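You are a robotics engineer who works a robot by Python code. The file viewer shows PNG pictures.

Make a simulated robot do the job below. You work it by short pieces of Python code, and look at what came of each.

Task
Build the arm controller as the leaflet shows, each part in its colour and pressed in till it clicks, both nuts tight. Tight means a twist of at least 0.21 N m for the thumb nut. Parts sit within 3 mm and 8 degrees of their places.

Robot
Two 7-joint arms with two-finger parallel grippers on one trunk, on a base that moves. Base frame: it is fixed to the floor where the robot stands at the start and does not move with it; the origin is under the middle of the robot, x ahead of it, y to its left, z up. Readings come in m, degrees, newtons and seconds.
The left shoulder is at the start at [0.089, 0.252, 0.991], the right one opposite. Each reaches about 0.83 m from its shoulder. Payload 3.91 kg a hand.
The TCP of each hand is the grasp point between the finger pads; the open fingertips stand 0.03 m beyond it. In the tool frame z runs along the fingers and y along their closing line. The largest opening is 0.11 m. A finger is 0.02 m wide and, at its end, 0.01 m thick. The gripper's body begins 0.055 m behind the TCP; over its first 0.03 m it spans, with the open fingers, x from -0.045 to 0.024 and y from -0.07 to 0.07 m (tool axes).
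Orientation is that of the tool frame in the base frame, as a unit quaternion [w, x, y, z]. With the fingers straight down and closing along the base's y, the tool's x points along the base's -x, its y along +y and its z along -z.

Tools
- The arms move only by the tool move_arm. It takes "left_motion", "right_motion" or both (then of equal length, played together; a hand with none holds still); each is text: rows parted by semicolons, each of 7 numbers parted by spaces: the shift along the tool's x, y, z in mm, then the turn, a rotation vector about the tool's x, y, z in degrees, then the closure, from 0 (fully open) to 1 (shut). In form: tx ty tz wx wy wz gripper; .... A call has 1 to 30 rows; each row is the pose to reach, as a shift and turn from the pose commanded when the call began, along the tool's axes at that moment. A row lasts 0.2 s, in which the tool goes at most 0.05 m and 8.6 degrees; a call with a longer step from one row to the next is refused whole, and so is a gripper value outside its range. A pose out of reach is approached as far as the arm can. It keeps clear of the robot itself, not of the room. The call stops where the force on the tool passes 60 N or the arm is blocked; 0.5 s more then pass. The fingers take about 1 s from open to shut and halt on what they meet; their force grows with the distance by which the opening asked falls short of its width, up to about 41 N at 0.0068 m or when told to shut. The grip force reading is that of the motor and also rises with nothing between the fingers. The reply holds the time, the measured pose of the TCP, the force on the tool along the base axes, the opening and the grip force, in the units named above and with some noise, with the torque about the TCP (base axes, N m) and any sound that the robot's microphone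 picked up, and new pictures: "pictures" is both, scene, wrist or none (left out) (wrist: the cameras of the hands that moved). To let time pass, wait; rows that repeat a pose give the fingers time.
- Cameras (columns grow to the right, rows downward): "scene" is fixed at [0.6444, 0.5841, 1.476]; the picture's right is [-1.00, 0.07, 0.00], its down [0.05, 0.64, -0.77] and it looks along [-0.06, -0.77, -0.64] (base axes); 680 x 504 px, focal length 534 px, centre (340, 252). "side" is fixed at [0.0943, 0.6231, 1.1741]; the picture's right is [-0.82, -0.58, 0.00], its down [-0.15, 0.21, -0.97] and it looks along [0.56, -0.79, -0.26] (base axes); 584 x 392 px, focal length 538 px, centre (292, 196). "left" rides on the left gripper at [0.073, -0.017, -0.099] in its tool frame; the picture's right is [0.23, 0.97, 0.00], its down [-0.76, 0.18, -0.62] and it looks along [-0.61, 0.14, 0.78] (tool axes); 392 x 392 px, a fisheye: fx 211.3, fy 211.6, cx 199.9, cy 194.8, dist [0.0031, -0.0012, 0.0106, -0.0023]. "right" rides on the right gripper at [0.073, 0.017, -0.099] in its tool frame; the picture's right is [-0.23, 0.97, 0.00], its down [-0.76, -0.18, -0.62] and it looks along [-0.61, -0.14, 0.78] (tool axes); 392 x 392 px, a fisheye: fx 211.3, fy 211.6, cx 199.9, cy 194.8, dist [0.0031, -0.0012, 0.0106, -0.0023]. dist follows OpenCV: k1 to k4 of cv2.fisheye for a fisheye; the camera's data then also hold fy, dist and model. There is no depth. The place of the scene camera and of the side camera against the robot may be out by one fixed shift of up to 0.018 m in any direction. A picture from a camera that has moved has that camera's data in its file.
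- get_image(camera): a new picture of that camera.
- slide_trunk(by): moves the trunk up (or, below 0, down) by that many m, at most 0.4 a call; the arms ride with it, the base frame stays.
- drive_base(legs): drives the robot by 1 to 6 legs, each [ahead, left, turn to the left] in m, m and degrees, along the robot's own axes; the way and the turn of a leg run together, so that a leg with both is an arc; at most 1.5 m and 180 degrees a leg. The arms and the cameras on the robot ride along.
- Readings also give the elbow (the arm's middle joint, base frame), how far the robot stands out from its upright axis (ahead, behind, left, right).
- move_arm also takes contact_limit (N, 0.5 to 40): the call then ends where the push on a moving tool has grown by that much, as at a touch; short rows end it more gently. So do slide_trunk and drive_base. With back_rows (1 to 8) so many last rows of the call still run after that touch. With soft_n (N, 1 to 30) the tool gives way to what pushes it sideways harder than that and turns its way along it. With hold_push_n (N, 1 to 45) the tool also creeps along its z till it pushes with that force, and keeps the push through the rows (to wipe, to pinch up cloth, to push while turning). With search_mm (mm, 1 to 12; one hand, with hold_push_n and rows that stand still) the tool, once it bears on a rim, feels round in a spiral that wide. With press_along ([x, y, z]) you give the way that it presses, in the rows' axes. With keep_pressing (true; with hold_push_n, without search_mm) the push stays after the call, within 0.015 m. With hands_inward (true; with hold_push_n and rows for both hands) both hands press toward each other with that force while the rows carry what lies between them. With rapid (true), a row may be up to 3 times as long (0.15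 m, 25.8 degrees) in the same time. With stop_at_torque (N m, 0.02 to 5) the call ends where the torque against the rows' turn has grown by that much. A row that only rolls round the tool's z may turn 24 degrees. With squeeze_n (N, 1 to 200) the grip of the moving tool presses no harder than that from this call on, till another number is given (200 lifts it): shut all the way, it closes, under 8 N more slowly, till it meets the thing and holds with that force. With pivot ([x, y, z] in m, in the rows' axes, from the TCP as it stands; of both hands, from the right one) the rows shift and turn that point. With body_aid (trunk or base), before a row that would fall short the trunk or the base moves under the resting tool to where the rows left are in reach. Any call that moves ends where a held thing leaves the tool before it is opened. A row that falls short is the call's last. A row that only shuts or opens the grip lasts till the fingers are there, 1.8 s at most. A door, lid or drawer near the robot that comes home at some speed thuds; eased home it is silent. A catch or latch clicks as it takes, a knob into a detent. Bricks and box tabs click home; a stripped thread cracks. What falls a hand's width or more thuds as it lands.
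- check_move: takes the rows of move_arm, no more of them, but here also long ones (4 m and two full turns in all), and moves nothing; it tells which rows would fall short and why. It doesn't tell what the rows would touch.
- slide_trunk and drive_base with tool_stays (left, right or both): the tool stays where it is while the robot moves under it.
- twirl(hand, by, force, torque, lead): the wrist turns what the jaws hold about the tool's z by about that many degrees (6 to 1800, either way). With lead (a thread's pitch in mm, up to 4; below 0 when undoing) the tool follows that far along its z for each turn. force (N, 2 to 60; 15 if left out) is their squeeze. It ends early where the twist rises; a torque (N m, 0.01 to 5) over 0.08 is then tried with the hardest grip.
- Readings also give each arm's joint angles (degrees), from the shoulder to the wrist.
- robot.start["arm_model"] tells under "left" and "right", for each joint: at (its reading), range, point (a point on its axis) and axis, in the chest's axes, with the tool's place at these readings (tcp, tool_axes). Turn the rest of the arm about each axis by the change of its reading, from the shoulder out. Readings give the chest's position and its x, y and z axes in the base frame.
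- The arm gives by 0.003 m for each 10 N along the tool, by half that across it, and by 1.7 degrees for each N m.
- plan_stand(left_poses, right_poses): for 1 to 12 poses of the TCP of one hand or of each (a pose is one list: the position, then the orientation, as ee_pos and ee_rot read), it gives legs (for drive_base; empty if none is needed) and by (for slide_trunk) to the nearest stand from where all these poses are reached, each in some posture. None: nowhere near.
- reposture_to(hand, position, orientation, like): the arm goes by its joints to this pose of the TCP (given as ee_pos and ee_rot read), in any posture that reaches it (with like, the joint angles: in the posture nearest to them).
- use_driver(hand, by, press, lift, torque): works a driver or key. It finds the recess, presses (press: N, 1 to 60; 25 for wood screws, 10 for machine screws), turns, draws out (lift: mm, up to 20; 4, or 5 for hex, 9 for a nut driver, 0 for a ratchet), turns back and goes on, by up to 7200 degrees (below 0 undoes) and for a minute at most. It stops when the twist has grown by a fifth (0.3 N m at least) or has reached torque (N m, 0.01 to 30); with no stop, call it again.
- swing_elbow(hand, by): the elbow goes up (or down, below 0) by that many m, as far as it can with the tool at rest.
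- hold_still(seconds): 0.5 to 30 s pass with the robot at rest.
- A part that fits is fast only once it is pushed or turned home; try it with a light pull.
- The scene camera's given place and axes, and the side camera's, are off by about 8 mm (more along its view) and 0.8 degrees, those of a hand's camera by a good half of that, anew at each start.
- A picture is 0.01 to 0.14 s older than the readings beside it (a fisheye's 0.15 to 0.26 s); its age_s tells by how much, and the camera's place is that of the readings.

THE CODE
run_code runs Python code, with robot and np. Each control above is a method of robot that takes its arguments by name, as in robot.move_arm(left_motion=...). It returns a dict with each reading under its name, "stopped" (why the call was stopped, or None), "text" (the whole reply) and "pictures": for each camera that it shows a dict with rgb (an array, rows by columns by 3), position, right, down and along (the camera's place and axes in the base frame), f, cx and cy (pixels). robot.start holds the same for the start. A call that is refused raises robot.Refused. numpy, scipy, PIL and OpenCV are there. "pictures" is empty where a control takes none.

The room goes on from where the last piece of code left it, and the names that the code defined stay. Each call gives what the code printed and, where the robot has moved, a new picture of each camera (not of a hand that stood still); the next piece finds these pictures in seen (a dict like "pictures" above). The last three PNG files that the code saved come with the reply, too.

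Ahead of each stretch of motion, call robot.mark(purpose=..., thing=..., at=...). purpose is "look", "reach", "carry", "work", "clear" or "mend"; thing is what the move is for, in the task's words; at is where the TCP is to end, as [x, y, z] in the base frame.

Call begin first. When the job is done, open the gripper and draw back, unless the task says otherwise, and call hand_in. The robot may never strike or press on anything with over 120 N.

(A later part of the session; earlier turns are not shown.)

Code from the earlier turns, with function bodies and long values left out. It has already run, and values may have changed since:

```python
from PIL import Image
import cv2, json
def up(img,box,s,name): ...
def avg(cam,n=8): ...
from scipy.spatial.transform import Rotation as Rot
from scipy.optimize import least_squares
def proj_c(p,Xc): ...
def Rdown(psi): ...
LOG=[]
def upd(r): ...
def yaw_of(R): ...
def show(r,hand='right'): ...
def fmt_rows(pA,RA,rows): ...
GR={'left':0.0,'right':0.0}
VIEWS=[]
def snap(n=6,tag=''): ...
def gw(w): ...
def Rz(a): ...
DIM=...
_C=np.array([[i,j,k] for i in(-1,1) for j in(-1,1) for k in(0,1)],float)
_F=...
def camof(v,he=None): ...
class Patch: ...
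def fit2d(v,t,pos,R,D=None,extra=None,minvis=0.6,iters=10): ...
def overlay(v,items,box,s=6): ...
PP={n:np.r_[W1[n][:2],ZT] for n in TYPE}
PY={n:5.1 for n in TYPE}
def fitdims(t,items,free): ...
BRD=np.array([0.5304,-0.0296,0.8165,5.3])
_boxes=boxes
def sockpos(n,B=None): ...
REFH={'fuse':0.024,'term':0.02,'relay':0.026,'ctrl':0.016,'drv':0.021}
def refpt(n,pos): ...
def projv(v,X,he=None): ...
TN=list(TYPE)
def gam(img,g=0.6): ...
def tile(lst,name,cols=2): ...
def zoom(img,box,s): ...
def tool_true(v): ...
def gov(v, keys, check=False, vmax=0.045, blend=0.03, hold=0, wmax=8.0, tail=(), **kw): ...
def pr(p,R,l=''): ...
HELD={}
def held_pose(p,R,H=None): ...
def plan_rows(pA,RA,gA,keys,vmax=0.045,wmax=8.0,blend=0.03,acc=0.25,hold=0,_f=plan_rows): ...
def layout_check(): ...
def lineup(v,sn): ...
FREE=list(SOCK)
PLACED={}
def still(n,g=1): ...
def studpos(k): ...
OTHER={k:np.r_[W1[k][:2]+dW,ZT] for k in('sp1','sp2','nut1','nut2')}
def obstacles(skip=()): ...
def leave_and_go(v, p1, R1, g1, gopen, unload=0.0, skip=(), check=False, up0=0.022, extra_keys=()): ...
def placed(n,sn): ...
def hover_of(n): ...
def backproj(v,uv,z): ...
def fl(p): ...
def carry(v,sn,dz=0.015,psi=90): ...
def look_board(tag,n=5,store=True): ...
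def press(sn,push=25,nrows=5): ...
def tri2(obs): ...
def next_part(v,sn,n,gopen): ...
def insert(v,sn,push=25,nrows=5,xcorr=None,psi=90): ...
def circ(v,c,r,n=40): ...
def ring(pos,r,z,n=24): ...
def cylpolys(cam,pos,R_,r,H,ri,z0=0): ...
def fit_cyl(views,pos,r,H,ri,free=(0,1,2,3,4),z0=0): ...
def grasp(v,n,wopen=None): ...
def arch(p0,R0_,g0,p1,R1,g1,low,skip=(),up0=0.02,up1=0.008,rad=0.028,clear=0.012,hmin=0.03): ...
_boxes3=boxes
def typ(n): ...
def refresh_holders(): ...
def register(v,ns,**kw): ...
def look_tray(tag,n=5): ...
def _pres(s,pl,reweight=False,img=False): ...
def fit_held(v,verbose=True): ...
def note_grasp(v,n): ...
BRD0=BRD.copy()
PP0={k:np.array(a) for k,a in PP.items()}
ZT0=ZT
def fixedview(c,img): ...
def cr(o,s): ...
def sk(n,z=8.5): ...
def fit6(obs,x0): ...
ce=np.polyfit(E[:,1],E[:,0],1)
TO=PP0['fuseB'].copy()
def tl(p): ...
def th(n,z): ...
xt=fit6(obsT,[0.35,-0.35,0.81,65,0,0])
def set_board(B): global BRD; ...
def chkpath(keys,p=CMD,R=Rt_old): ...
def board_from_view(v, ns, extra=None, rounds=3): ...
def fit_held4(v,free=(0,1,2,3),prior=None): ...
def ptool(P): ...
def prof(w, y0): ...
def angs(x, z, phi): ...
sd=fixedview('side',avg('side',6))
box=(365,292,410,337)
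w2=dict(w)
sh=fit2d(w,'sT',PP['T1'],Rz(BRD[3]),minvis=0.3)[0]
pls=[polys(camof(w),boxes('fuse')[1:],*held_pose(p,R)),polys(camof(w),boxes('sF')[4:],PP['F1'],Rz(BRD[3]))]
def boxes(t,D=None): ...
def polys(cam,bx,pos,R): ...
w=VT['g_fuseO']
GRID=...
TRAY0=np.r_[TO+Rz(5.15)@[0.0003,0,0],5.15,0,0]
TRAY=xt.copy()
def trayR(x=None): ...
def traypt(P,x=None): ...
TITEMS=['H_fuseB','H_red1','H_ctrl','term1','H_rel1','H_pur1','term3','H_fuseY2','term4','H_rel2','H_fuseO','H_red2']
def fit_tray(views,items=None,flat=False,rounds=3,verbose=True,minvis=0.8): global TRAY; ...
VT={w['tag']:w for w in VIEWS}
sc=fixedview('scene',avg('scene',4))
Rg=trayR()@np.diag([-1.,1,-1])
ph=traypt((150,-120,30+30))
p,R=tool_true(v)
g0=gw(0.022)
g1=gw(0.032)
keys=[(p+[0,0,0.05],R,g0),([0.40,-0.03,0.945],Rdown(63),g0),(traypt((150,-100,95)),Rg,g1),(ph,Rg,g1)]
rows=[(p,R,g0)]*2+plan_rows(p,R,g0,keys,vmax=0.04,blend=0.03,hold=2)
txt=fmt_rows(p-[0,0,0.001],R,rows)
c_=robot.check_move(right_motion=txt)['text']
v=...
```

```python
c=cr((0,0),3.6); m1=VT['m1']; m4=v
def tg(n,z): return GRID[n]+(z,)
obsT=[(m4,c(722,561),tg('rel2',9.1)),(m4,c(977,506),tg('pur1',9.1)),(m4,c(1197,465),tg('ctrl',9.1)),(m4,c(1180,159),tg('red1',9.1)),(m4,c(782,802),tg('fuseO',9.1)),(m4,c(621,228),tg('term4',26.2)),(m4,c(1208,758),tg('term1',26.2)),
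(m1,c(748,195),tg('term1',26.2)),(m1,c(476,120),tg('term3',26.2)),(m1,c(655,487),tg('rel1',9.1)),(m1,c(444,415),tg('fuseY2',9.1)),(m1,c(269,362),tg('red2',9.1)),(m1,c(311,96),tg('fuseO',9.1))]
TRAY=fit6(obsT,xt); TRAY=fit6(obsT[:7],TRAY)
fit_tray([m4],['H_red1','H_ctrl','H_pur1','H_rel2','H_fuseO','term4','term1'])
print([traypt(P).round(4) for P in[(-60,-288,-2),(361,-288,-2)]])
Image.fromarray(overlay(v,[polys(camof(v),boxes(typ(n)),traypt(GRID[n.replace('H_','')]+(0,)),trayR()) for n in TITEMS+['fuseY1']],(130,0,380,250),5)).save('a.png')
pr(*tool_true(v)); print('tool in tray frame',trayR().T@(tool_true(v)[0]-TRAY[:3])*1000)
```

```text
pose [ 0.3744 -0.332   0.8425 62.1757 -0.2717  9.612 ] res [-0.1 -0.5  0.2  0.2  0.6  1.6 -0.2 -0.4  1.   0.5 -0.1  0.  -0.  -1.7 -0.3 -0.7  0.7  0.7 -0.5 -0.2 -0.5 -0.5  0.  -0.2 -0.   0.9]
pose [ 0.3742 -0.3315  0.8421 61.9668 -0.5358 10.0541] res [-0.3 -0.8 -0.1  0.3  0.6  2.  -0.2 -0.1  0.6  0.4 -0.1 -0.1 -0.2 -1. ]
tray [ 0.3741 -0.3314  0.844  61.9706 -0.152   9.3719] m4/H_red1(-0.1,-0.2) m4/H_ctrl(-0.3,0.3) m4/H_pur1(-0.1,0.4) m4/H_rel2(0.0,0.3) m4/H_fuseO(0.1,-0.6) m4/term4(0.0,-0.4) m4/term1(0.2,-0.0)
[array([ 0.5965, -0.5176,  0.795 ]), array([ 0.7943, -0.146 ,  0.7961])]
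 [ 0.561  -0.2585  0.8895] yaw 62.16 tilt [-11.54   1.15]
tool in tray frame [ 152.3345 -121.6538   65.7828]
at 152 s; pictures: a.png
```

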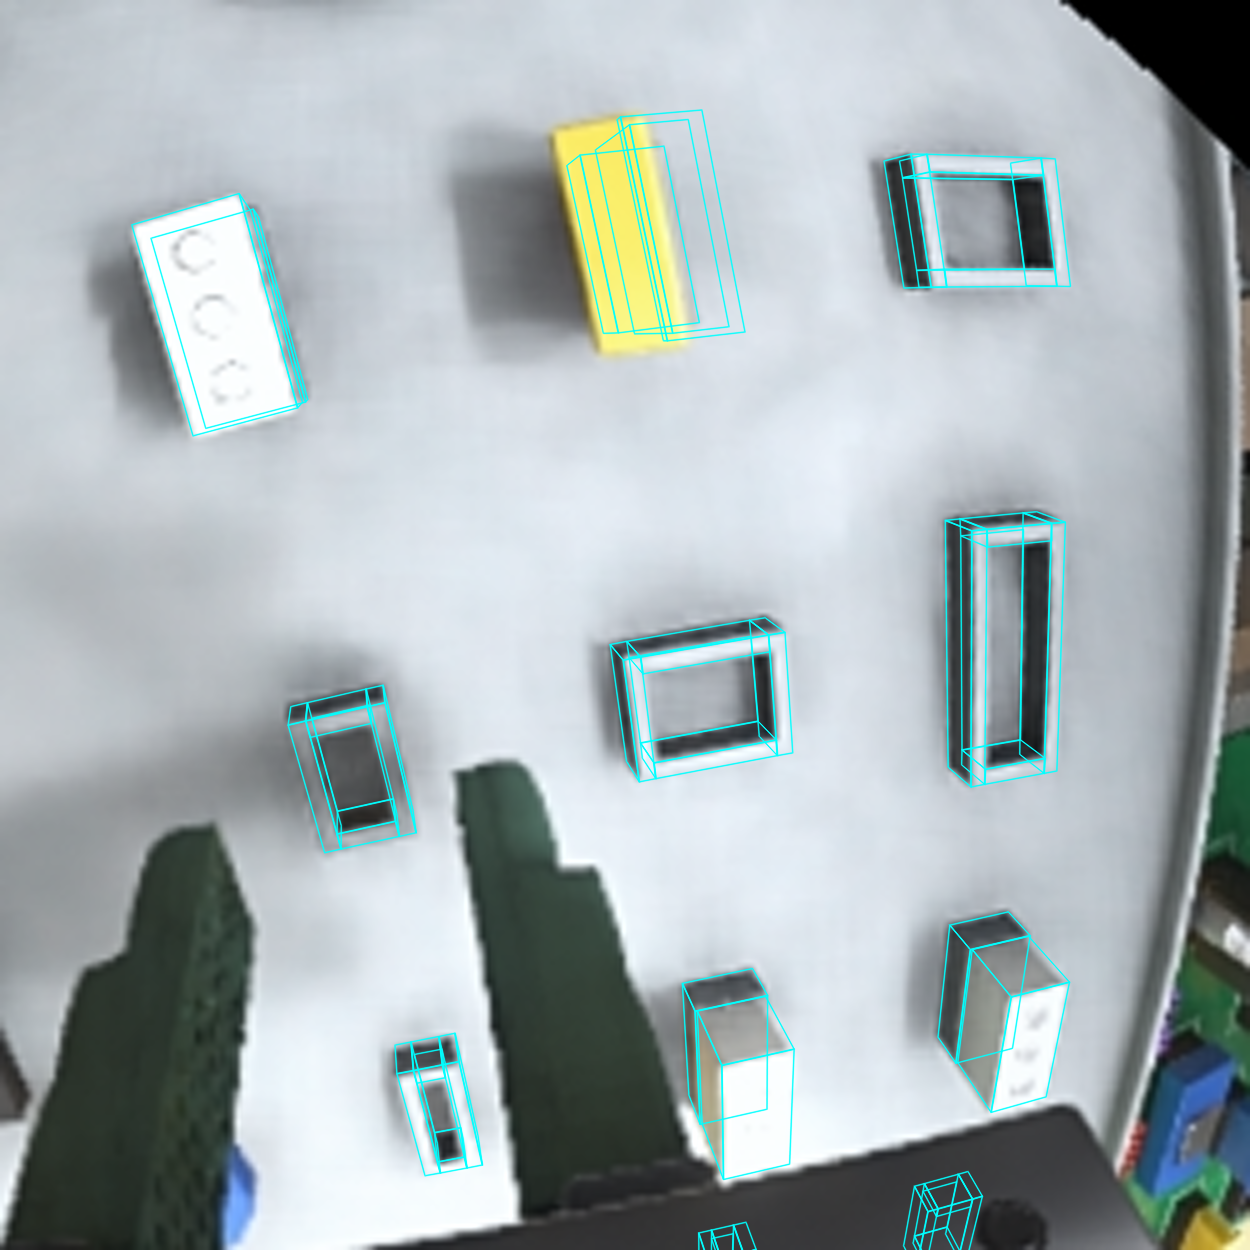

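```python
def seg_d(p,a,b):
    t=np.clip(np.dot(p-a,b-a)/np.dot(b-a,b-a),0,1); return np.linalg.norm(p-a-t*(b-a))
def inside(p,P): return cv2.pointPolygonTest(np.float32(P),(float(p[0]),float(p[1])),False)>0
def poly_d(P,Q):
    d=min(min(seg_d(p,Q[i],Q[(i+1)%len(Q)]) for p in P for i in range(len(Q))),min(seg_d(q,P[i],P[(i+1)%len(P)]) for q in Q for i in range(len(P))))
    return -d if any(inside(p,Q) for p in P) or any(inside(q,P) for q in Q) else d
TC=np.array([[-210,177],[211,177],[211,-168],[-210,-168]])/1000
def traypoly(c,th): return TC@Rz(th)[:2,:2].T+np.array(c[:2])
def boardpoly(B): return np.array([[105,135],[105,-135],[-105,-135],[-105,135]])/1000@Rz(B[3])[:2,:2].T+B[:2]
LEAF=np.array([[0.7247,-0.114],[0.96,-0.094],[0.93,0.32],[0.69,0.30]]); WALL=np.array([[0.0,-0.725],[1.1,-0.629],[1.1,-0.9],[0,-0.9]])
c0=traypt((150,-120,0)); c1=traypt((150,-120,0),TRAY0); print(c0,c1)
WP=[(c0[:2],62),(c0[:2]+[0.012,-0.035],62),(np.array([0.585,-0.335]),56),(np.array([0.605,-0.375]),40),(np.array([0.625,-0.41]),20),(c1[:2],5.15)]
for (a_,ta),(b_,tb) in zip(WP[:-1],WP[1:]):
    for s in(0,0.5):
        P=traypoly(a_+(b_-a_)*s,ta+(tb-ta)*s); print((a_+(b_-a_)*s).round(3),round(ta+(tb-ta)*s),'board %.3f leaflet %.3f wall %.3f minx %.3f'%(poly_d(P,boardpoly(BRD)),poly_d(P,LEAF),poly_d(P,WALL),P[:,0].min()))
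P=traypoly(c1,5.15); print('end: wall',poly_d(P,WALL),'board0',poly_d(P,boardpoly(BRD0)))
Rg=Rot.from_euler('ZYX',[TRAY[3],0,9.1],degrees=True).as_matrix()@np.diag([-1.,1,-1]); tgt=traypt((150,-120.3,33.5)); p,R=tool_true(v)
r=gov(v,[(traypt((150,-120.3,52)),Rg,gw(0.03)),(tgt,Rg,gw(0.03))],vmax=0.012,blend=0.004,hold=2,contact_limit=4); show(r)
v=snap(5,'m5'); v['dpose']=np.array([0.0008,-0.0005,0,0,0,0]); fit_tray([v],['H_red1','H_ctrl','H_pur1','H_rel2','H_fuseO','term4','term1']); print('tool in tray frame',trayR().T@(tool_true(v)[0]-TRAY[:3])*1000)
up(gam(v['f32'],0.8),(140,110,260,220),7,'a.png')
```

```text
[ 0.5491 -0.2546  0.8249] [ 0.6461 -0.4366  0.8023]
[ 0.549 -0.255] 62 board -0.031 leaflet -0.004 wall 0.153 minx 0.294
[ 0.555 -0.272] 62 board -0.018 leaflet 0.008 wall 0.135 minx 0.300
[ 0.561 -0.29 ] 62 board -0.004 leaflet 0.021 wall 0.117 minx 0.306
[ 0.573 -0.312] 59 board 0.018 leaflet 0.037 wall 0.093 minx 0.313
[ 0.585 -0.335] 56 board 0.045 leaflet 0.050 wall 0.069 minx 0.321
[ 0.595 -0.355] 48 board 0.075 leaflet 0.055 wall 0.051 minx 0.323
[ 0.605 -0.375] 40 board 0.103 leaflet 0.048 wall 0.038 minx 0.330
[ 0.615 -0.392] 30 board 0.124 leaflet 0.025 wall 0.037 minx 0.345
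[ 0.625 -0.41 ] 20 board 0.135 leaflet 0.061 wall 0.043 minx 0.367
[ 0.636 -0.423] 13 board 0.138 leaflet 0.097 wall 0.051 minx 0.392
end: wall 0.06258938414986638 board0 0.09942710405237586
t 153.9 stop None p [ 0.5495 -0.2562  0.858 ] yaw 61.97 tilt [-8.37  4.17] F [-0.1, 0.8, 0.7] M [0.05, 0.01, 0.0] w 0.0298 gf 0.1
   q [106.9, 62.6, -79.5, 117.5, 92.7, -92.0, -3.5] elb [0.3909, -0.5145, 1.0426] chest [0.1622, 0.0042, 1.0926]
   >> right joints allow a turn about the tool's z of: [170.0, -160.0]
   >> stops so far: 1
tray [ 0.3749 -0.3319  0.8466 62.205   0.21    9.4554] m5/H_red1(0.0,-0.4) m5/H_ctrl(-0.2,0.1) m5/H_pur1(-0.2,0.2) m5/H_rel2(0.3,-0.0) m5/term4(0.0,-0.1)
tool in tray frame [ 150.8843 -119.4149   33.3822]
at 154 s; pictures: scene, right, side, a.png
```

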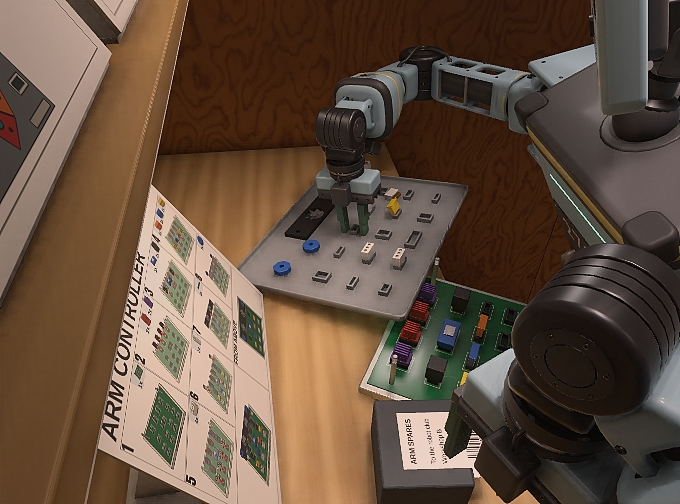

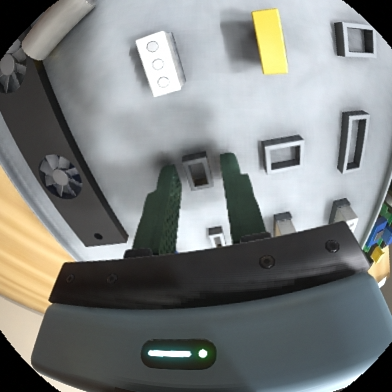

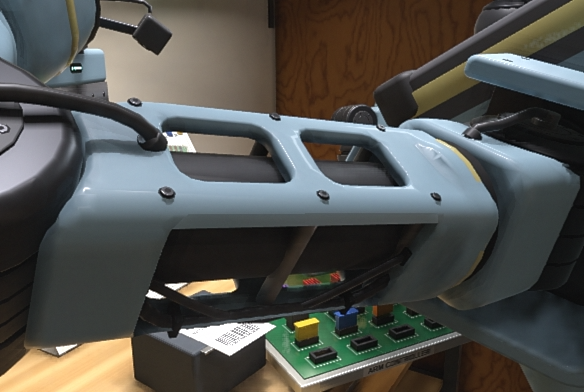

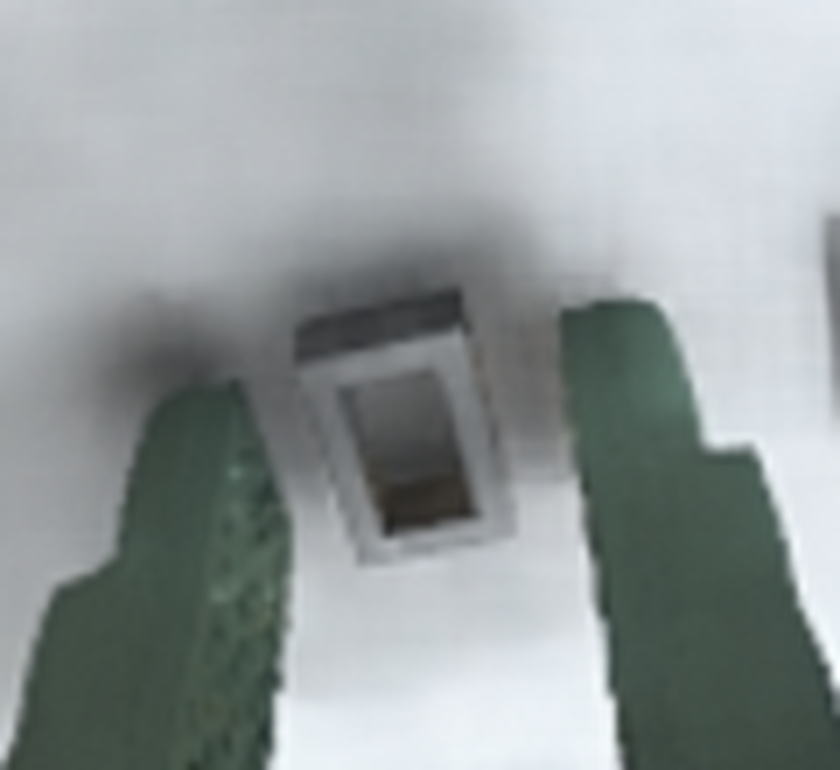

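```python
p,R=tool_true(v)
rows=[(p,R,1)]+[(p+[0.0005*i,-0.0008*i,z],R,1) for i,z in enumerate((0.002,0.0045,0.007,0.009))]; rows+=[rows[-1]]*3
r=upd(robot.move_arm(right_motion=fmt_rows(p,R,rows),pictures='none')); GR['right']=1; LOG.append(r); show(r); print(r.get('right_mean force'))
v=snap(4,'m6'); v['dpose']=np.array([0.0008,-0.0005,0,0,0,0])
d=tool_true(v)[0]-p; TRAY[:3]+=d
fit_tray([v],['H_red1','H_ctrl','H_pur1','term4','term1']); print('tool in tray frame',trayR().T@(tool_true(v)[0]-TRAY[:3])*1000)
up(avg('scene',2)['rgb'],(220,150,560,440),4,'a.png')
```

```text
t 156.1 stop None p [ 0.5536 -0.2582  0.8678] yaw 61.98 tilt [-8.33  4.33] F [1.0, -0.4, -9.0] M [0.11, 0.0, -0.03] w 0.0155 gf 40.9
   q [107.6, 62.9, -78.7, 117.1, 93.7, -93.0, -4.1] elb [0.3905, -0.5164, 1.0436] chest [0.1626, 0.0039, 1.0926]
   >> right joints allow a turn about the tool's z of: [170.0, -160.0]
   >> stops so far: 1
[-0.04, -0.3, -8.26]
tray [ 0.3768 -0.3347  0.8543 62.2533  0.0342  9.7383] m6/H_red1(0.0,-0.4) m6/H_ctrl(-0.1,0.1) m6/H_pur1(-0.1,0.1) m6/term4(0.1,0.0)
tool in tray frame [ 150.6936 -120.048    33.6305]
at 156 s; pictures: scene, right, side, a.png
```

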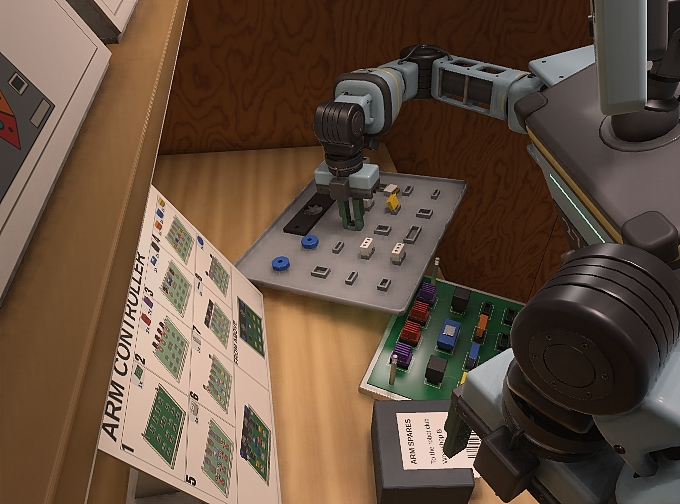

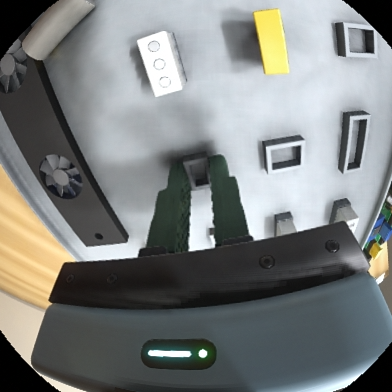

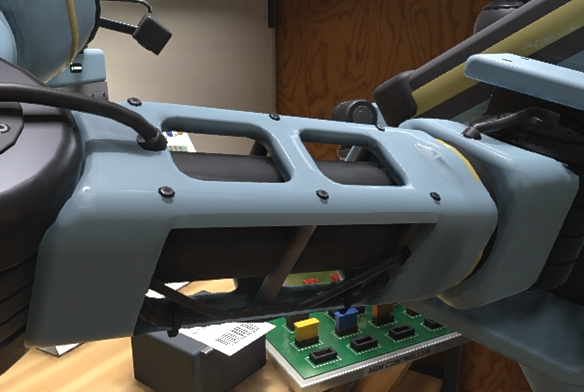

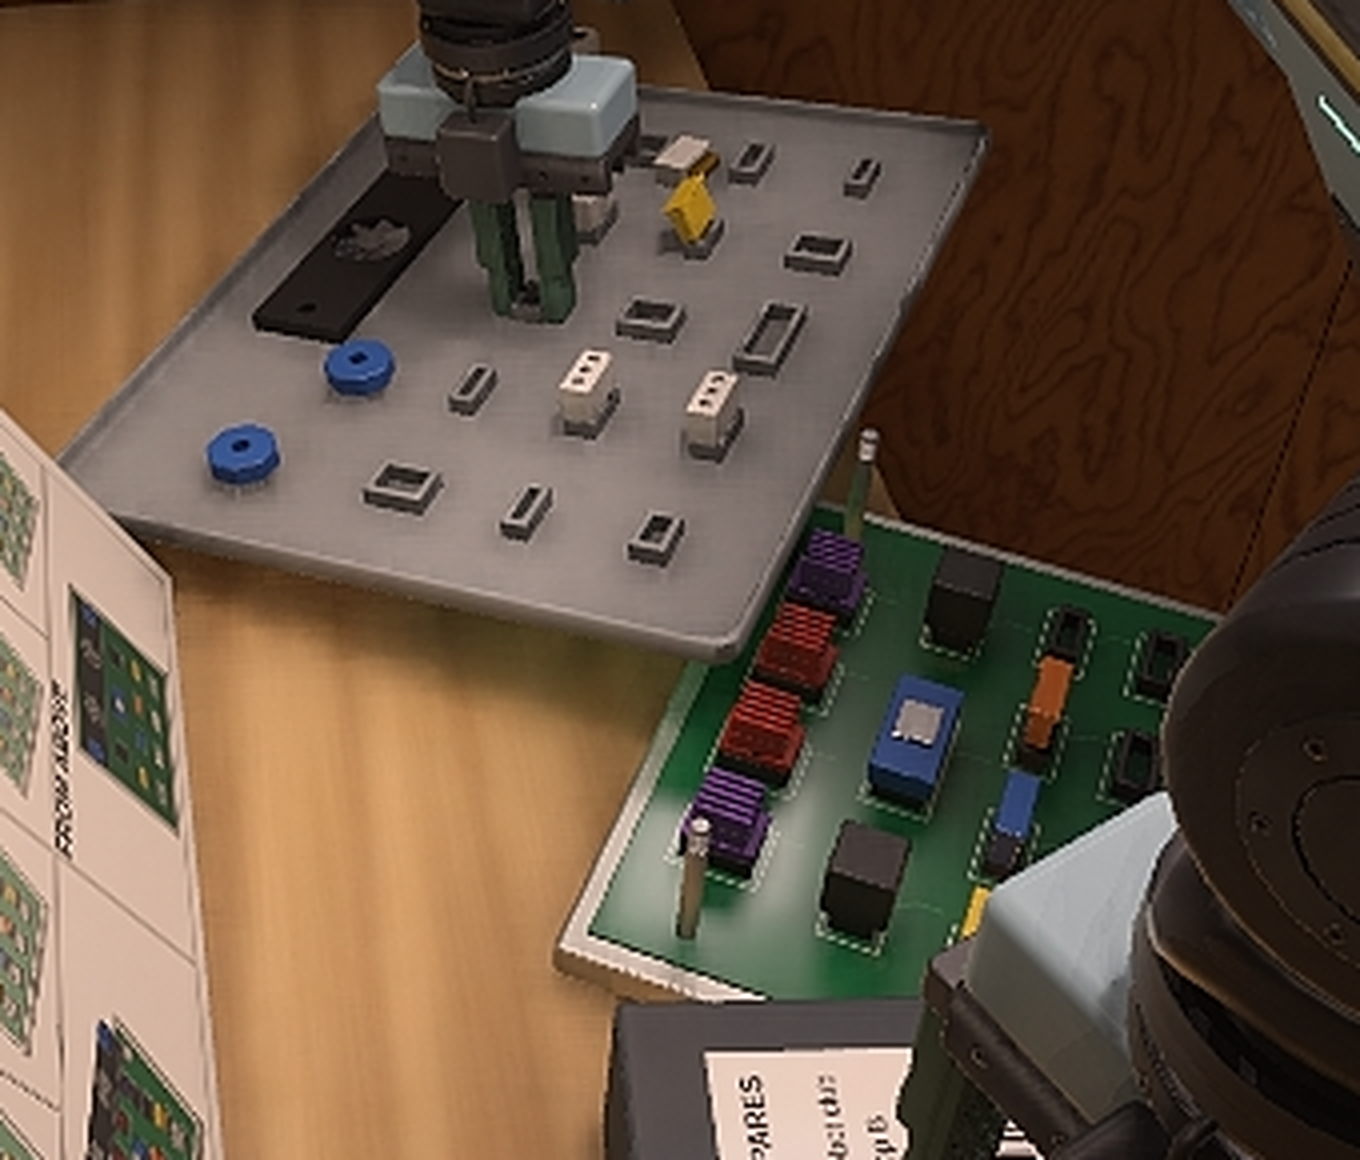

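```python
p,R=tool_true(v); cg=traypt((150,-120,0)); Rrel=trayR().T@R; prel=trayR().T@(p-cg); print(cg,prel)
def tool_at(c,th,roll):
    Rt=Rot.from_euler('ZYX',[th,0,roll],degrees=True).as_matrix(); return np.array(c)+Rt@prel,Rt@Rrel,1
keys=[tool_at([cg[0]+0.011,cg[1]-0.033,cg[2]],62,9.5),tool_at([0.585,-0.335,0.829],56,3),tool_at([0.603,-0.375,0.823],40,0),tool_at([0.622,-0.41,0.819],22,0),tool_at([c1[0],c1[1],0.814],5.15,0)]
c_=gov(v,keys,check=True,vmax=0.014,wmax=3.2,blend=0.02,hold=2); print(c_)
if 'every' in c_[1] and c_[0]<=30:
    robot.mark(purpose='mend',thing='the tray back to its place',at=fl(keys[-1][0]-[0,0,0.012]))
    r=gov(v,keys,vmax=0.014,wmax=3.2,blend=0.02,hold=2,contact_limit=7); show(r); print(r.get('right_mean force'))
    v=snap(4,'m7'); v['dpose']=np.array([0.0008,-0.0005,0,0,0,0]); p,R=tool_true(v); Rt=R@Rrel.T
    TRAY=np.r_[p-Rt@prel-Rt@[0.15,-0.12,0],Rot.from_matrix(Rt).as_euler('ZYX',degrees=True)]; print(TRAY)
    fit_tray([v],['H_red1','H_ctrl','H_pur1','term4','term1']); print('orig',TRAY0)
```

```text
[ 0.5513 -0.257   0.8339] [ 0.0007 -0.      0.0336]
(27, 'every row is in reach')
t 165.3 stop None p [ 0.6429 -0.4367  0.85  ] yaw 4.93 tilt [ 0.48 -0.55] F [0.2, 0.3, -7.9] M [0.08, -0.09, 0.02] w 0.0155 gf 41.0
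   q [106.2, 70.8, -78.6, 92.9, 84.4, -87.5, 20.9] elb [0.3511, -0.5402, 1.0568] chest [0.162, 0.0032, 1.0931]
   >> right joints allow a turn about the tool's z of: [150.0, -190.0]
   >> stops so far: 1
[-0.04, -0.09, -9.32]
[ 0.4838 -0.3322  0.8146  5.206  -0.3414 -0.2906]
tray [ 0.4837 -0.3322  0.8145  5.2188 -0.3783 -0.2398] m7/H_red1(0.0,-0.4) m7/H_ctrl(-0.1,0.1) m7/H_pur1(-0.1,0.1) m7/term4(0.1,0.0)
orig [ 0.4859 -0.3305  0.8023  5.15    0.      0.    ]
at 165 s; pictures: scene, right, side
```

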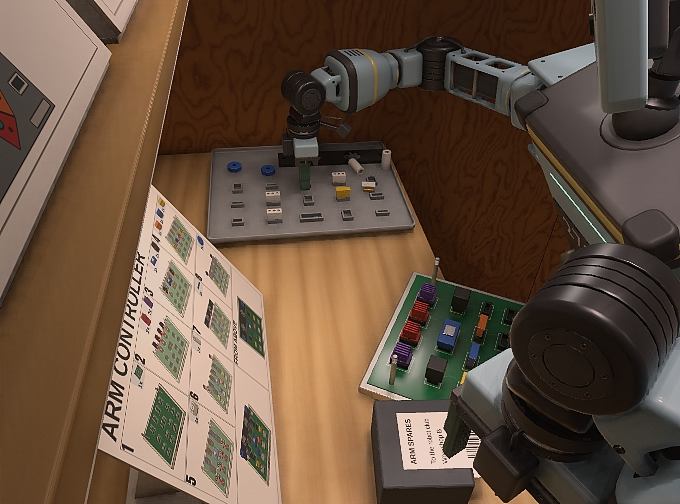

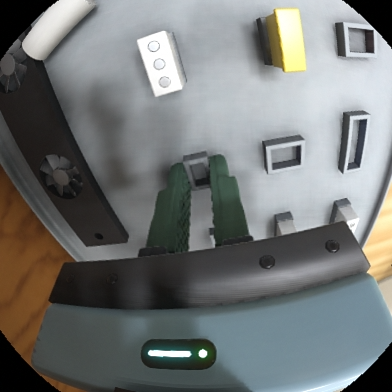

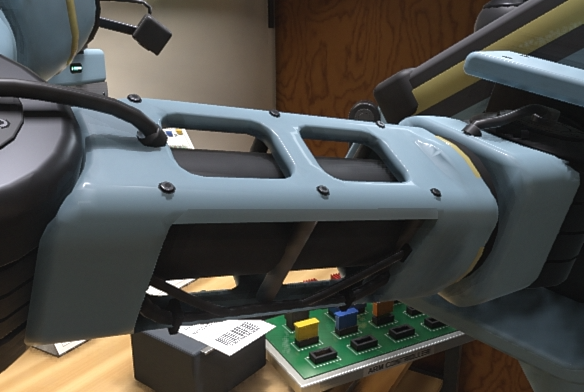

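```python
p,R=tool_true(v); pt,Rt,_=tool_at([c1[0],c1[1],ZT0],5.15,0)
rows=[(pt+[0,0,z],Rt,1) for z in(0.010,0.007,0.004,0.002,0.0,-0.001,-0.001,-0.001,-0.001)]
r=upd(robot.move_arm(right_motion=fmt_rows(p,R,rows),contact_limit=13,pictures='none')); LOG.append(r); show(r); print(r.get('right_mean force'))
v=snap(4,'m8'); v['dpose']=np.array([0.0008,-0.0005,0,0,0,0]); pr(*tool_true(v)); print(pt)
```

```text
t 167.3 stop None p [ 0.6446 -0.4353  0.8348] yaw 4.93 tilt [-0.22 -0.12] F [0.2, -0.3, -4.9] M [0.34, 0.08, 0.0] w 0.0155 gf 40.5
   q [104.6, 69.7, -78.9, 91.2, 84.4, -86.1, 20.3] elb [0.357, -0.5362, 1.0526] chest [0.1618, 0.0033, 1.0931]
   >> right joints allow a turn about the tool's z of: [150.0, -190.0]
   >> stops so far: 1
[-0.01, 0.16, -5.46]
 [ 0.6453 -0.4364  0.8349] yaw 4.90 tilt [-0.22 -0.03]
[ 0.6468 -0.4365  0.836 ]
at 167 s; pictures: scene, right, side
```

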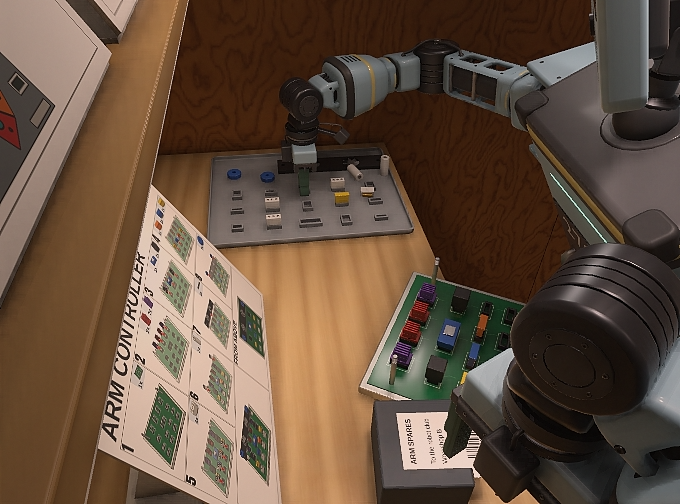

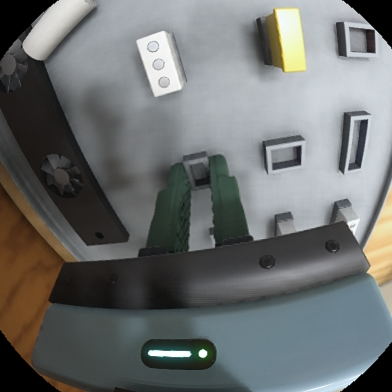

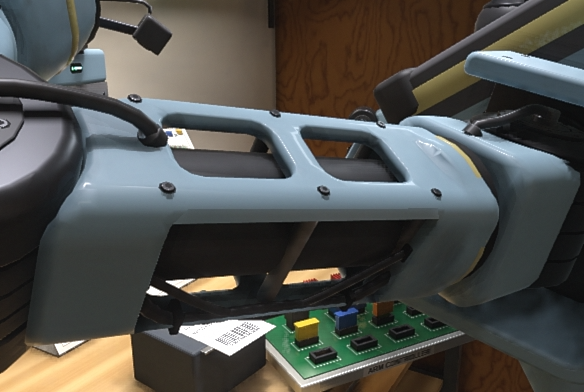

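```python
r=upd(robot.move_arm(right_motion='0 0 1.5 0 0 0 1;'+';'.join(['0 0 3 0 0 0 1']*4),pictures='none')); show(r); print(r.get('right_mean force'))
if abs(r['right_wrist_force'][2])<3.5:
    v=snap(3,'m9'); v['dpose']=np.array([0.0008,-0.0005,0,0,0,0]); p,R=tool_true(v)
    TRAY=TRAY0.copy(); fit_tray([v],['H_red1','H_ctrl','H_pur1','term4','term1'],flat=True)
    for n in TN: PP[n]=traypt(GRID[n]+(0,)); PY[n]=TRAY[3]
    OTHER.pop('sp1'); OTHER.pop('sp2')
    pc=PP['M1']+[0,0,0.062]; Rc=Rdown(BRD[3]+90)
    robot.mark(purpose='mend',thing='the board, by its controller module',at=fl(PP['M1']+[0,0,0.038]))
    r=leave_and_go(v,pc,Rc,gw(0.037),gw(0.03),unload=0.001,skip=('M1',),up0=0.03); show(r)
    v=snap(5,'m10'); register(v,['M0','M1','F0','T0','T1','T2','D0','D1','D2'],sp=0.0015,store=False); pr(*tool_true(v)); print(pc)
```

```text
t 168.4 stop None p [ 0.6443 -0.4352  0.8348] yaw 4.93 tilt [-0.22 -0.12] F [0.1, 1.7, 2.6] M [0.25, 0.15, 0.02] w 0.0155 gf 41.0
   q [104.5, 69.7, -78.9, 91.2, 84.4, -86.1, 20.2] elb [0.357, -0.5362, 1.0526] chest [0.1607, 0.0044, 1.0947]
   >> right joints allow a turn about the tool's z of: [150.0, -190.0]
   >> stops so far: 1
[0.46, 1.18, 2.31]
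tray [ 0.484  -0.3303  0.8023  5.1968  0.      0.    ] m9/H_red1(-0.9,-0.1) m9/H_ctrl(-0.7,-0.1) m9/H_pur1(0.1,0.4) m9/term4(0.6,-0.1)
20 rows, top 0.902 every row is in reach
t 172.6 stop None p [0.4252 0.0255 0.875 ] yaw 63.09 tilt [ 0.02 -0.26] F [-0.6, 0.5, -0.3] M [-0.02, 0.02, -0.03] w 0.0361 gf 0.1
   q [111.4, 12.3, -85.9, 123.9, 83.5, -97.1, 51.8] elb [0.5231, -0.2633, 1.0292] chest [0.1616, 0.0029, 1.095]
   >> right joints allow a turn about the tool's z of: [120.0, -220.0]
   >> stops so far: 1
reg m10 d [ 0.9 -1.   0.5] [ 0.04  0.01 -0.  ] M0(0.3,-0.0) M1(0.1,-0.1) F0(-0.2,-0.1) T0(-0.1,-0.1) T1(0.0,0.2) T2(0.0,0.3) D0(-0.1,0.0) D1(0.1,-0.1)
 [0.427  0.0242 0.8755] yaw 63.04 tilt [ 0.06 -0.21]
[0.4234 0.0212 0.8806]
at 173 s; pictures: scene, right, side
```

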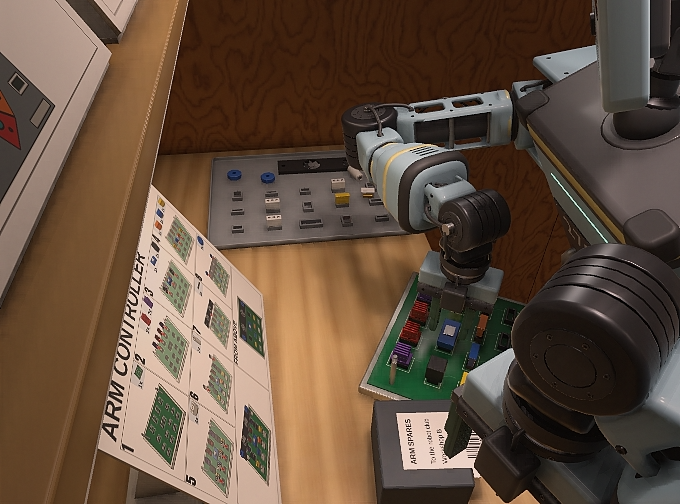

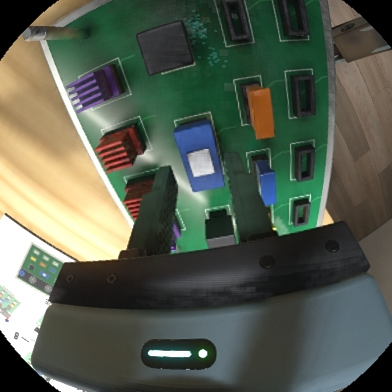

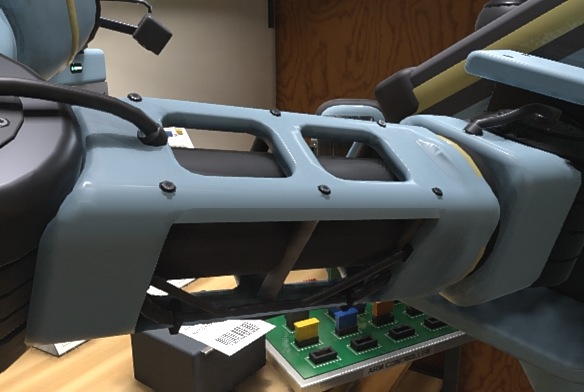

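```python
sd=fixedview('side',avg('side',2)); b=cr((120,250),4)
B1=backproj(sd,b(57,515),0.80)[:2]; B2=backproj(sd,b(582,455),0.80)[:2]; print(B1,B2)
for z in(0.87,0.88,0.89): print(z,backproj(sc,(374.5,401),z),backproj(sd,b(45,337),z),backproj(sd,b(300,420),z))
u=np.array([np.cos(np.radians(1)),np.sin(np.radians(1))]); n_=np.array([-u[1],u[0]])
BOX=np.array([B2,B2+u*np.dot(B1-B2,u),B1,B2+n_*np.dot(B1-B2,n_)]); print(BOX)
TP=traypoly(traypt((150,-120,0)),TRAY[3])
BW=[BRD.copy(),np.array([0.445,-0.005,BRD[2],-24]),np.array([0.49,-0.03,BRD[2],-10]),np.array([BRD0[0],BRD0[1],BRD[2],BRD0[3]])]
for A,B in zip(BW[:-1],BW[1:]):
    for s in(0,0.33,0.66,1):
        Q=A+(B-A)*s; P=boardpoly(Q); print(Q.round(3),'box %.3f tray %.3f leaflet %.3f inside %.3f'%(poly_d(P,BOX),poly_d(P,TP),poly_d(P,LEAF),Q[0]-np.polyval(ce,Q[1])))
tgt=PP['M1']+[0,0,0.039]; p,R=tool_true(v); Rc=Rdown(BRD[3]+90)
r=gov(v,[(np.r_[tgt[:2],p[2]-0.003],Rc,gw(0.036)),(tgt,Rc,gw(0.036))],vmax=0.012,blend=0.002,hold=1,tail=(1,)); show(r)
v=snap(5,'m11'); register(v,['M0','F0','T0','T1','T2','D0','D1','D2'],sp=0.0015,store=False); print(Rz(BRD[3]).T@(tool_true(v)[0]-PP['M1'])*1000)
```

```text
[0.5643 0.2819] [0.4553 0.1662]
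0.87 [0.5598 0.1634 0.87  ] [0.5472 0.2928 0.87  ] [0.4571 0.282  0.87  ]
0.88 [0.5612 0.1701 0.88  ] [0.5322 0.3038 0.88  ] [0.445  0.2933 0.88  ]
0.89 [0.5626 0.1768 0.89  ] [0.5171 0.3148 0.89  ] [0.4328 0.3046 0.89  ]
[[0.4553 0.1662]
 [0.5662 0.1681]
 [0.5643 0.2819]
 [0.4533 0.28  ]]
[  0.414   0.026   0.819 -26.749] box 0.009 tray 0.134 leaflet 0.137 inside 0.043
[  0.425   0.016   0.819 -25.842] box 0.014 tray 0.123 leaflet 0.129 inside 0.053
[  0.435   0.005   0.819 -24.935] box 0.020 tray 0.112 leaflet 0.121 inside 0.062
[  0.445  -0.005   0.819 -24.   ] box 0.026 tray 0.101 leaflet 0.113 inside 0.071
[  0.445  -0.005   0.819 -24.   ] box 0.026 tray 0.101 leaflet 0.113 inside 0.071
[  0.46   -0.013   0.819 -19.38 ] box 0.033 tray 0.094 leaflet 0.104 inside 0.085
[  0.475  -0.022   0.819 -14.76 ] box 0.042 tray 0.089 leaflet 0.097 inside 0.100
[  0.49   -0.03    0.819 -10.   ] box 0.052 tray 0.084 leaflet 0.091 inside 0.114
[  0.49   -0.03    0.819 -10.   ] box 0.052 tray 0.084 leaflet 0.091 inside 0.114
[ 0.503 -0.031  0.819 -5.023] box 0.058 tray 0.088 leaflet 0.088 inside 0.127
[ 0.515 -0.033  0.819 -0.047] box 0.064 tray 0.093 leaflet 0.086 inside 0.139
[ 0.528 -0.034  0.819  5.081] box 0.063 tray 0.099 leaflet 0.083 inside 0.152
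t 174.3 stop None p [0.4212 0.0206 0.8572] yaw 63.09 tilt [ 0.02 -0.26] F [0.0, 0.5, 0.1] M [0.01, -0.03, -0.03] w 0.0248 gf 41.4
   q [109.6, 12.8, -87.9, 124.5, 80.8, -96.1, 52.0] elb [0.5237, -0.2663, 1.0189] chest [0.1616, 0.0028, 1.095]
   >> right joints allow a turn about the tool's z of: [120.0, -220.0]
   >> stops so far: 1
reg m11 d [-0.2  0.1 -0.4] [ 0.09  0.01 -0.07] M0(0.9,0.0) F0(-0.3,-0.1) T0(-0.2,-0.1) T1(0.0,0.2) T2(-0.0,0.2) D0(-0.2,-0.0) D1(0.1,-0.1)
[ 0.1048  0.1431 38.8495]
at 174 s; pictures: scene, right, side
```

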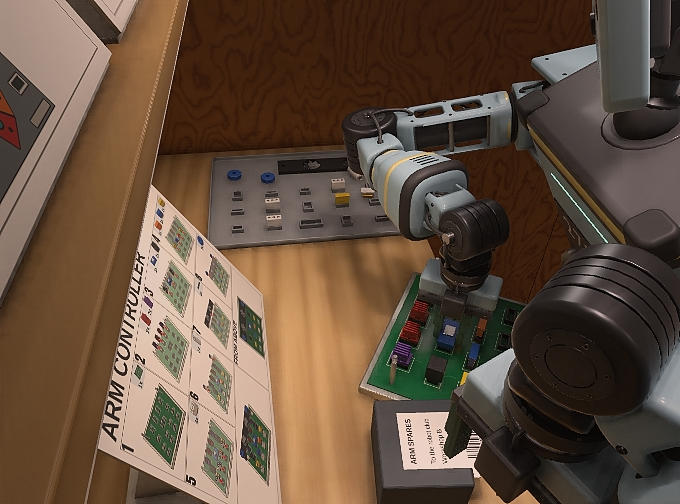

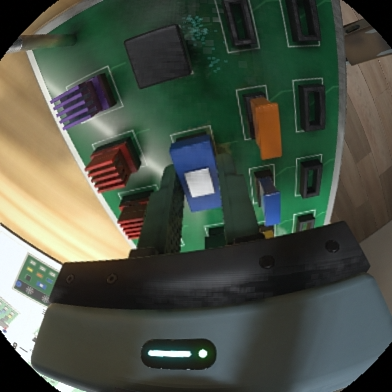

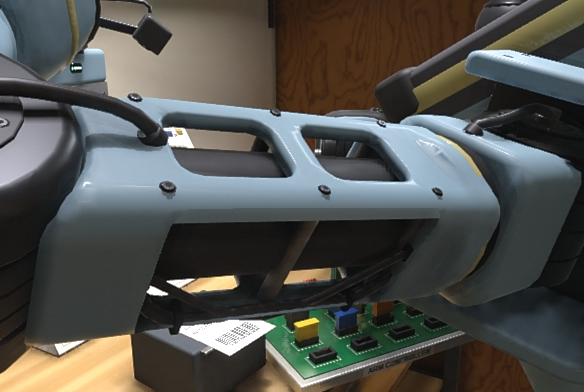

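```python
p,R=tool_true(v); Rb=Rz(BRD[3]).T@R; pb=Rz(BRD[3]).T@(p-BRD[:3])
def tool_board(B,dz=0): return np.array(B[:3])+Rz(B[3])@pb+[0,0,dz],Rz(B[3])@Rb,1
robot.mark(purpose='mend',thing='the board back to its place',at=fl(tool_board(BW[-1])[0]))
r=gov(v,[tool_board(BW[1],-0.001)],vmax=0.008,wmax=2,hold=2,contact_limit=25); show(r); print(r.get('right_mean force'))
v=snap(4,'m12'); v['dpose']=np.zeros(6); p,R=tool_true(v); th_=yaw_of(R)-90
set_board(np.r_[(p-Rz(th_)@pb)[:2],BRD[2],th_]); board_from_view(v,['M0','F0','T0','T1','T2','D0','D1','D2']); print(BW[1])
register(v,['M0','F0','T0','T1','T2','D0','D1','D2'],sp=0.0015,store=False); print(Rz(BRD[3]).T@(tool_true(v)[0]-PP['M1'])*1000,yaw_of(tool_true(v)[1])-90-BRD[3])
```

```text
t 177.0 stop None p [ 0.4455 -0.0051  0.8572] yaw 65.92 tilt [-0.5   0.77] F [-9.6, 10.0, 4.1] M [0.25, 0.35, -0.14] w 0.0248 gf 41.0
   q [109.6, 19.7, -86.9, 125.1, 81.2, -94.5, 42.7] elb [0.5201, -0.3089, 1.0229] chest [0.1602, 0.0064, 1.0942]
   >> right joints allow a turn about the tool's z of: [130.0, -210.0]
   >> stops so far: 1
[-9.39, 8.95, 4.3]
reg m12 d [-0.6 -1.3 -0.6] [ 0.15 -0.02  0.07] M0(0.2,-0.2) F0(-0.2,-0.0) T0(-0.0,-0.0) T1(-0.0,0.2) T2(-0.1,0.0) D0(-0.1,0.1) D1(0.2,0.0)
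board [  0.4388  -0.0011   0.8186 -25.6716]
[  0.445   -0.005    0.8186 -24.    ]
reg m12 d [-0.6 -1.1 -0.5] [ 0.04  0.02 -0.01] M0(0.2,-0.3) F0(-0.2,-0.0) T0(-0.1,-0.0) T1(0.0,0.2) T2(0.0,0.1) D0(-0.1,0.0) D1(0.2,-0.0)
[ 0.8178 -0.7933 39.2213] 1.5969794672226385
at 177 s; pictures: scene, right, side
```

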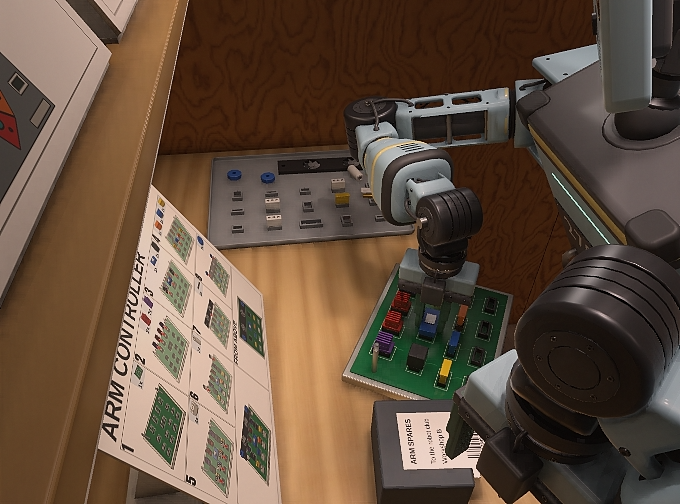

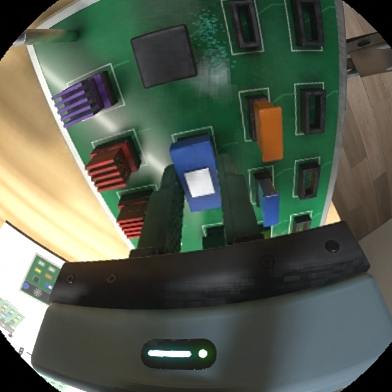

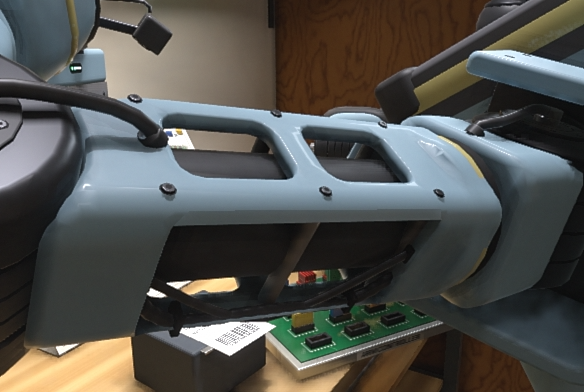

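```python
pA,RA,_=tool_board(BW[1],-0.001)
end=BW[-1]+[0.006,-0.0005,0,2.0]
keys=[tool_board(BW[2],-0.001),tool_board(end,-0.001)]
rows=plan_rows(pA,RA,1,keys,vmax=0.007,wmax=2.2,blend=0.02,hold=1)+[tool_board(BW[-1]+[0.002,0,0,1.2],0)]*3
print(len(rows)); txt=fmt_rows(pA,RA,rows); c_=robot.check_move(right_motion=txt)['text']; print(c_)
if 'every' in c_:
    r=upd(robot.move_arm(right_motion=txt,contact_limit=22,pictures='none')); LOG.append(r); show(r); print(r.get('right_mean force'))
    v=snap(4,'m13'); v['dpose']=np.zeros(6); p,R=tool_true(v); th_=yaw_of(R)-90-1.5
    set_board(np.r_[(p-Rz(th_)@pb)[:2],BRD[2],th_]); NS=['M0','F0','T0','T1','T2','D0','D1','D2']; board_from_view(v,NS); print(BRD0)
    register(v,NS,sp=0.0015,store=False); print(Rz(BRD[3]).T@(tool_true(v)[0]-PP['M1'])*1000,yaw_of(tool_true(v)[1])-90-BRD[3])
```

```text
22
every row is in reach
t 180.5 stop stopped in row 12 (right hand): the force on the tool changed by as much as was asked; the commanded pose now lies on the row's line, as far along as the tool got p [ 0.4947 -0.0281  0.8573] yaw 81.40 tilt [-1.84  0.38] F [-6.1, 1.6, 2.9] M [-0.02, 0.19, -0.46] w 0.0252 gf 41.2
   q [110.4, 24.9, -86.0, 119.0, 83.4, -93.5, 16.2] elb [0.5139, -0.341, 1.0275] chest [0.1598, 0.004, 1.0953]
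   >> right joints allow a turn about the tool's z of: [160.0, -180.0]
   >> stops so far: 1
   >> stopped in row 12 (right hand): the force on the tool changed by as much as was asked; the commanded pose now lies on the row's line, as far along as the tool got
None
reg m13 d [ 7.2 -0.8 -1.5] [-0.46  2.56  1.42] F0(0.4,0.5) T0(-0.5,-0.3) T1(3.4,-1.0) T2(-5.4,4.7) D0(-1.0,0.2) D1(1.0,-0.5)
board [  0.4831  -0.0274   0.8186 -11.3189]
[ 0.5284 -0.0339  0.8186  5.0808]
reg m13 d [-1.  -2.2  0.3] [0.24 0.21 0.66] M0(-2.9,-3.0) F0(-0.6,0.9) T0(-0.2,0.4) T1(2.0,-0.1) T2(3.4,0.2) D0(-0.1,0.0) D1(2.2,-0.3)
[ 3.9636  1.5711 39.103 ] 3.424647104412859
at 180 s; pictures: scene, right, side
```

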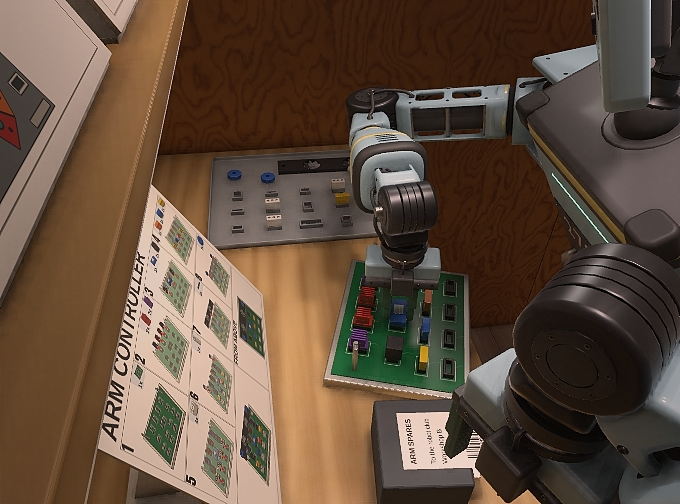

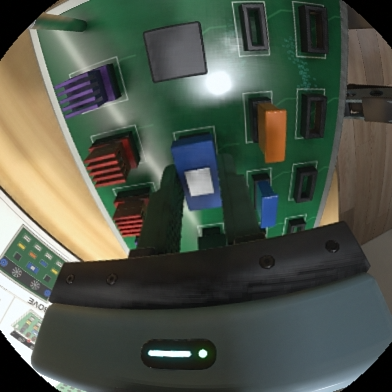

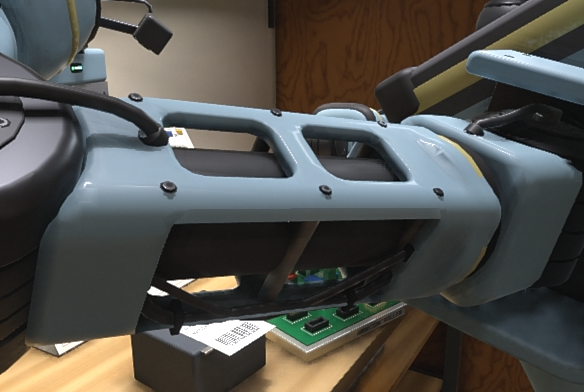

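```python
def locate_board(views,B0,ns,dx=(-0.004,0,0.004),dth=(-6,-4,-2,0,2)):
    best=None
    for a_ in dth:
      for x_ in dx:
        for y_ in dx:
            set_board([B0[0]+x_,B0[1]+y_,B0[2],B0[3]+a_]); cst=[]
            for w in views:
                for n in ns:
                    pl=polys(camof(w),boxes(typ(n)),PP[n],Rz(PY[n])); P=Patch(w,pl,margin=2)
                    if P.ok and P.vis>0.7: cst.append(np.mean(P.res(pl)**2)/np.mean((P.I-P.I.mean(0))**2))
            if cst and(best is None or np.mean(cst)<best[0]): best=(np.mean(cst),BRD.copy())
    set_board(best[1])
    for rd in range(3):
        ob=[]
        for w in views:
            for n in ns:
                f=fit2d(w,typ(n),PP[n],Rz(PY[n]),minvis=0.7)
                if f and np.abs(f[0]).max()<5: ob.append((w,n,projv(w,refpt(n,PP[n]))[0]+f[0]))
        ef=lambda y:np.concatenate([projv(w,sockpos(n,np.array([y[0],y[1],BRD[2],y[2]]))+[0,0,0.006])[0]-uv for w,n,uv in ob])
        s=least_squares(lambda y:ef(y)/0.3,BRD[[0,1,3]],x_scale=[.001,.001,1],loss='soft_l1'); set_board([s.x[0],s.x[1],BRD[2],s.x[2]])
    print('board',BRD,'rms %.2f'%np.sqrt(np.mean(ef(s.x)**2)),len(ob))
sc=fixedview('scene',avg('scene',4)); sd=fixedview('side',avg('side',4))
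locate_board([sc],[0.485,-0.027,BRD[2],-11],['T0','T1','T2','T3','M2','F3','D2'])
board_from_view(v,NS); register(v,NS,sp=0.0015,store=False); print(Rz(BRD[3]).T@(tool_true(v)[0]-PP['M1'])*1000,yaw_of(tool_true(v)[1])-90-BRD[3]); pr(*tool_true(v))
up(sc['rgb'],(310,240,500,410),6,'a.png'); up(sd['rgb'],(230,280,450,392),6,'b.png')
tile([zoom(gam(VIEWS[-3]['f32'],.6),(155,115,245,220),7),zoom(gam(v['f32'],.6),(155,115,245,220),7)],'c.png')
```

```text
board [  0.486   -0.0247   0.8186 -13.6154] rms 0.10 7
reg m13 d [ 1.  -1.   0.9] [ 0.02  0.69 -0.  ] M0(-0.9,-0.4) F0(0.2,-0.1) T0(-0.1,0.2) T1(-0.0,0.1) T2(-0.0,-0.0) D0(0.1,-0.1) D1(0.3,0.2)
board [  0.4873  -0.0254   0.8186 -13.72  ]
reg m13 d [-0.3 -1.1  1. ] [ 0.05  0.19 -0.05] M0(-1.6,-0.6) F0(-0.0,-0.1) T0(0.0,0.2) T1(0.1,0.3) T2(0.0,0.1) D0(0.2,0.1) D1(0.4,-0.1)
[ 1.6805  0.0087 39.5164] 5.110882299219126
 [ 0.4987 -0.0281  0.8581] yaw 81.39 tilt [-2.09  0.58]
at 180 s; pictures: a.png, b.png, c.png
```

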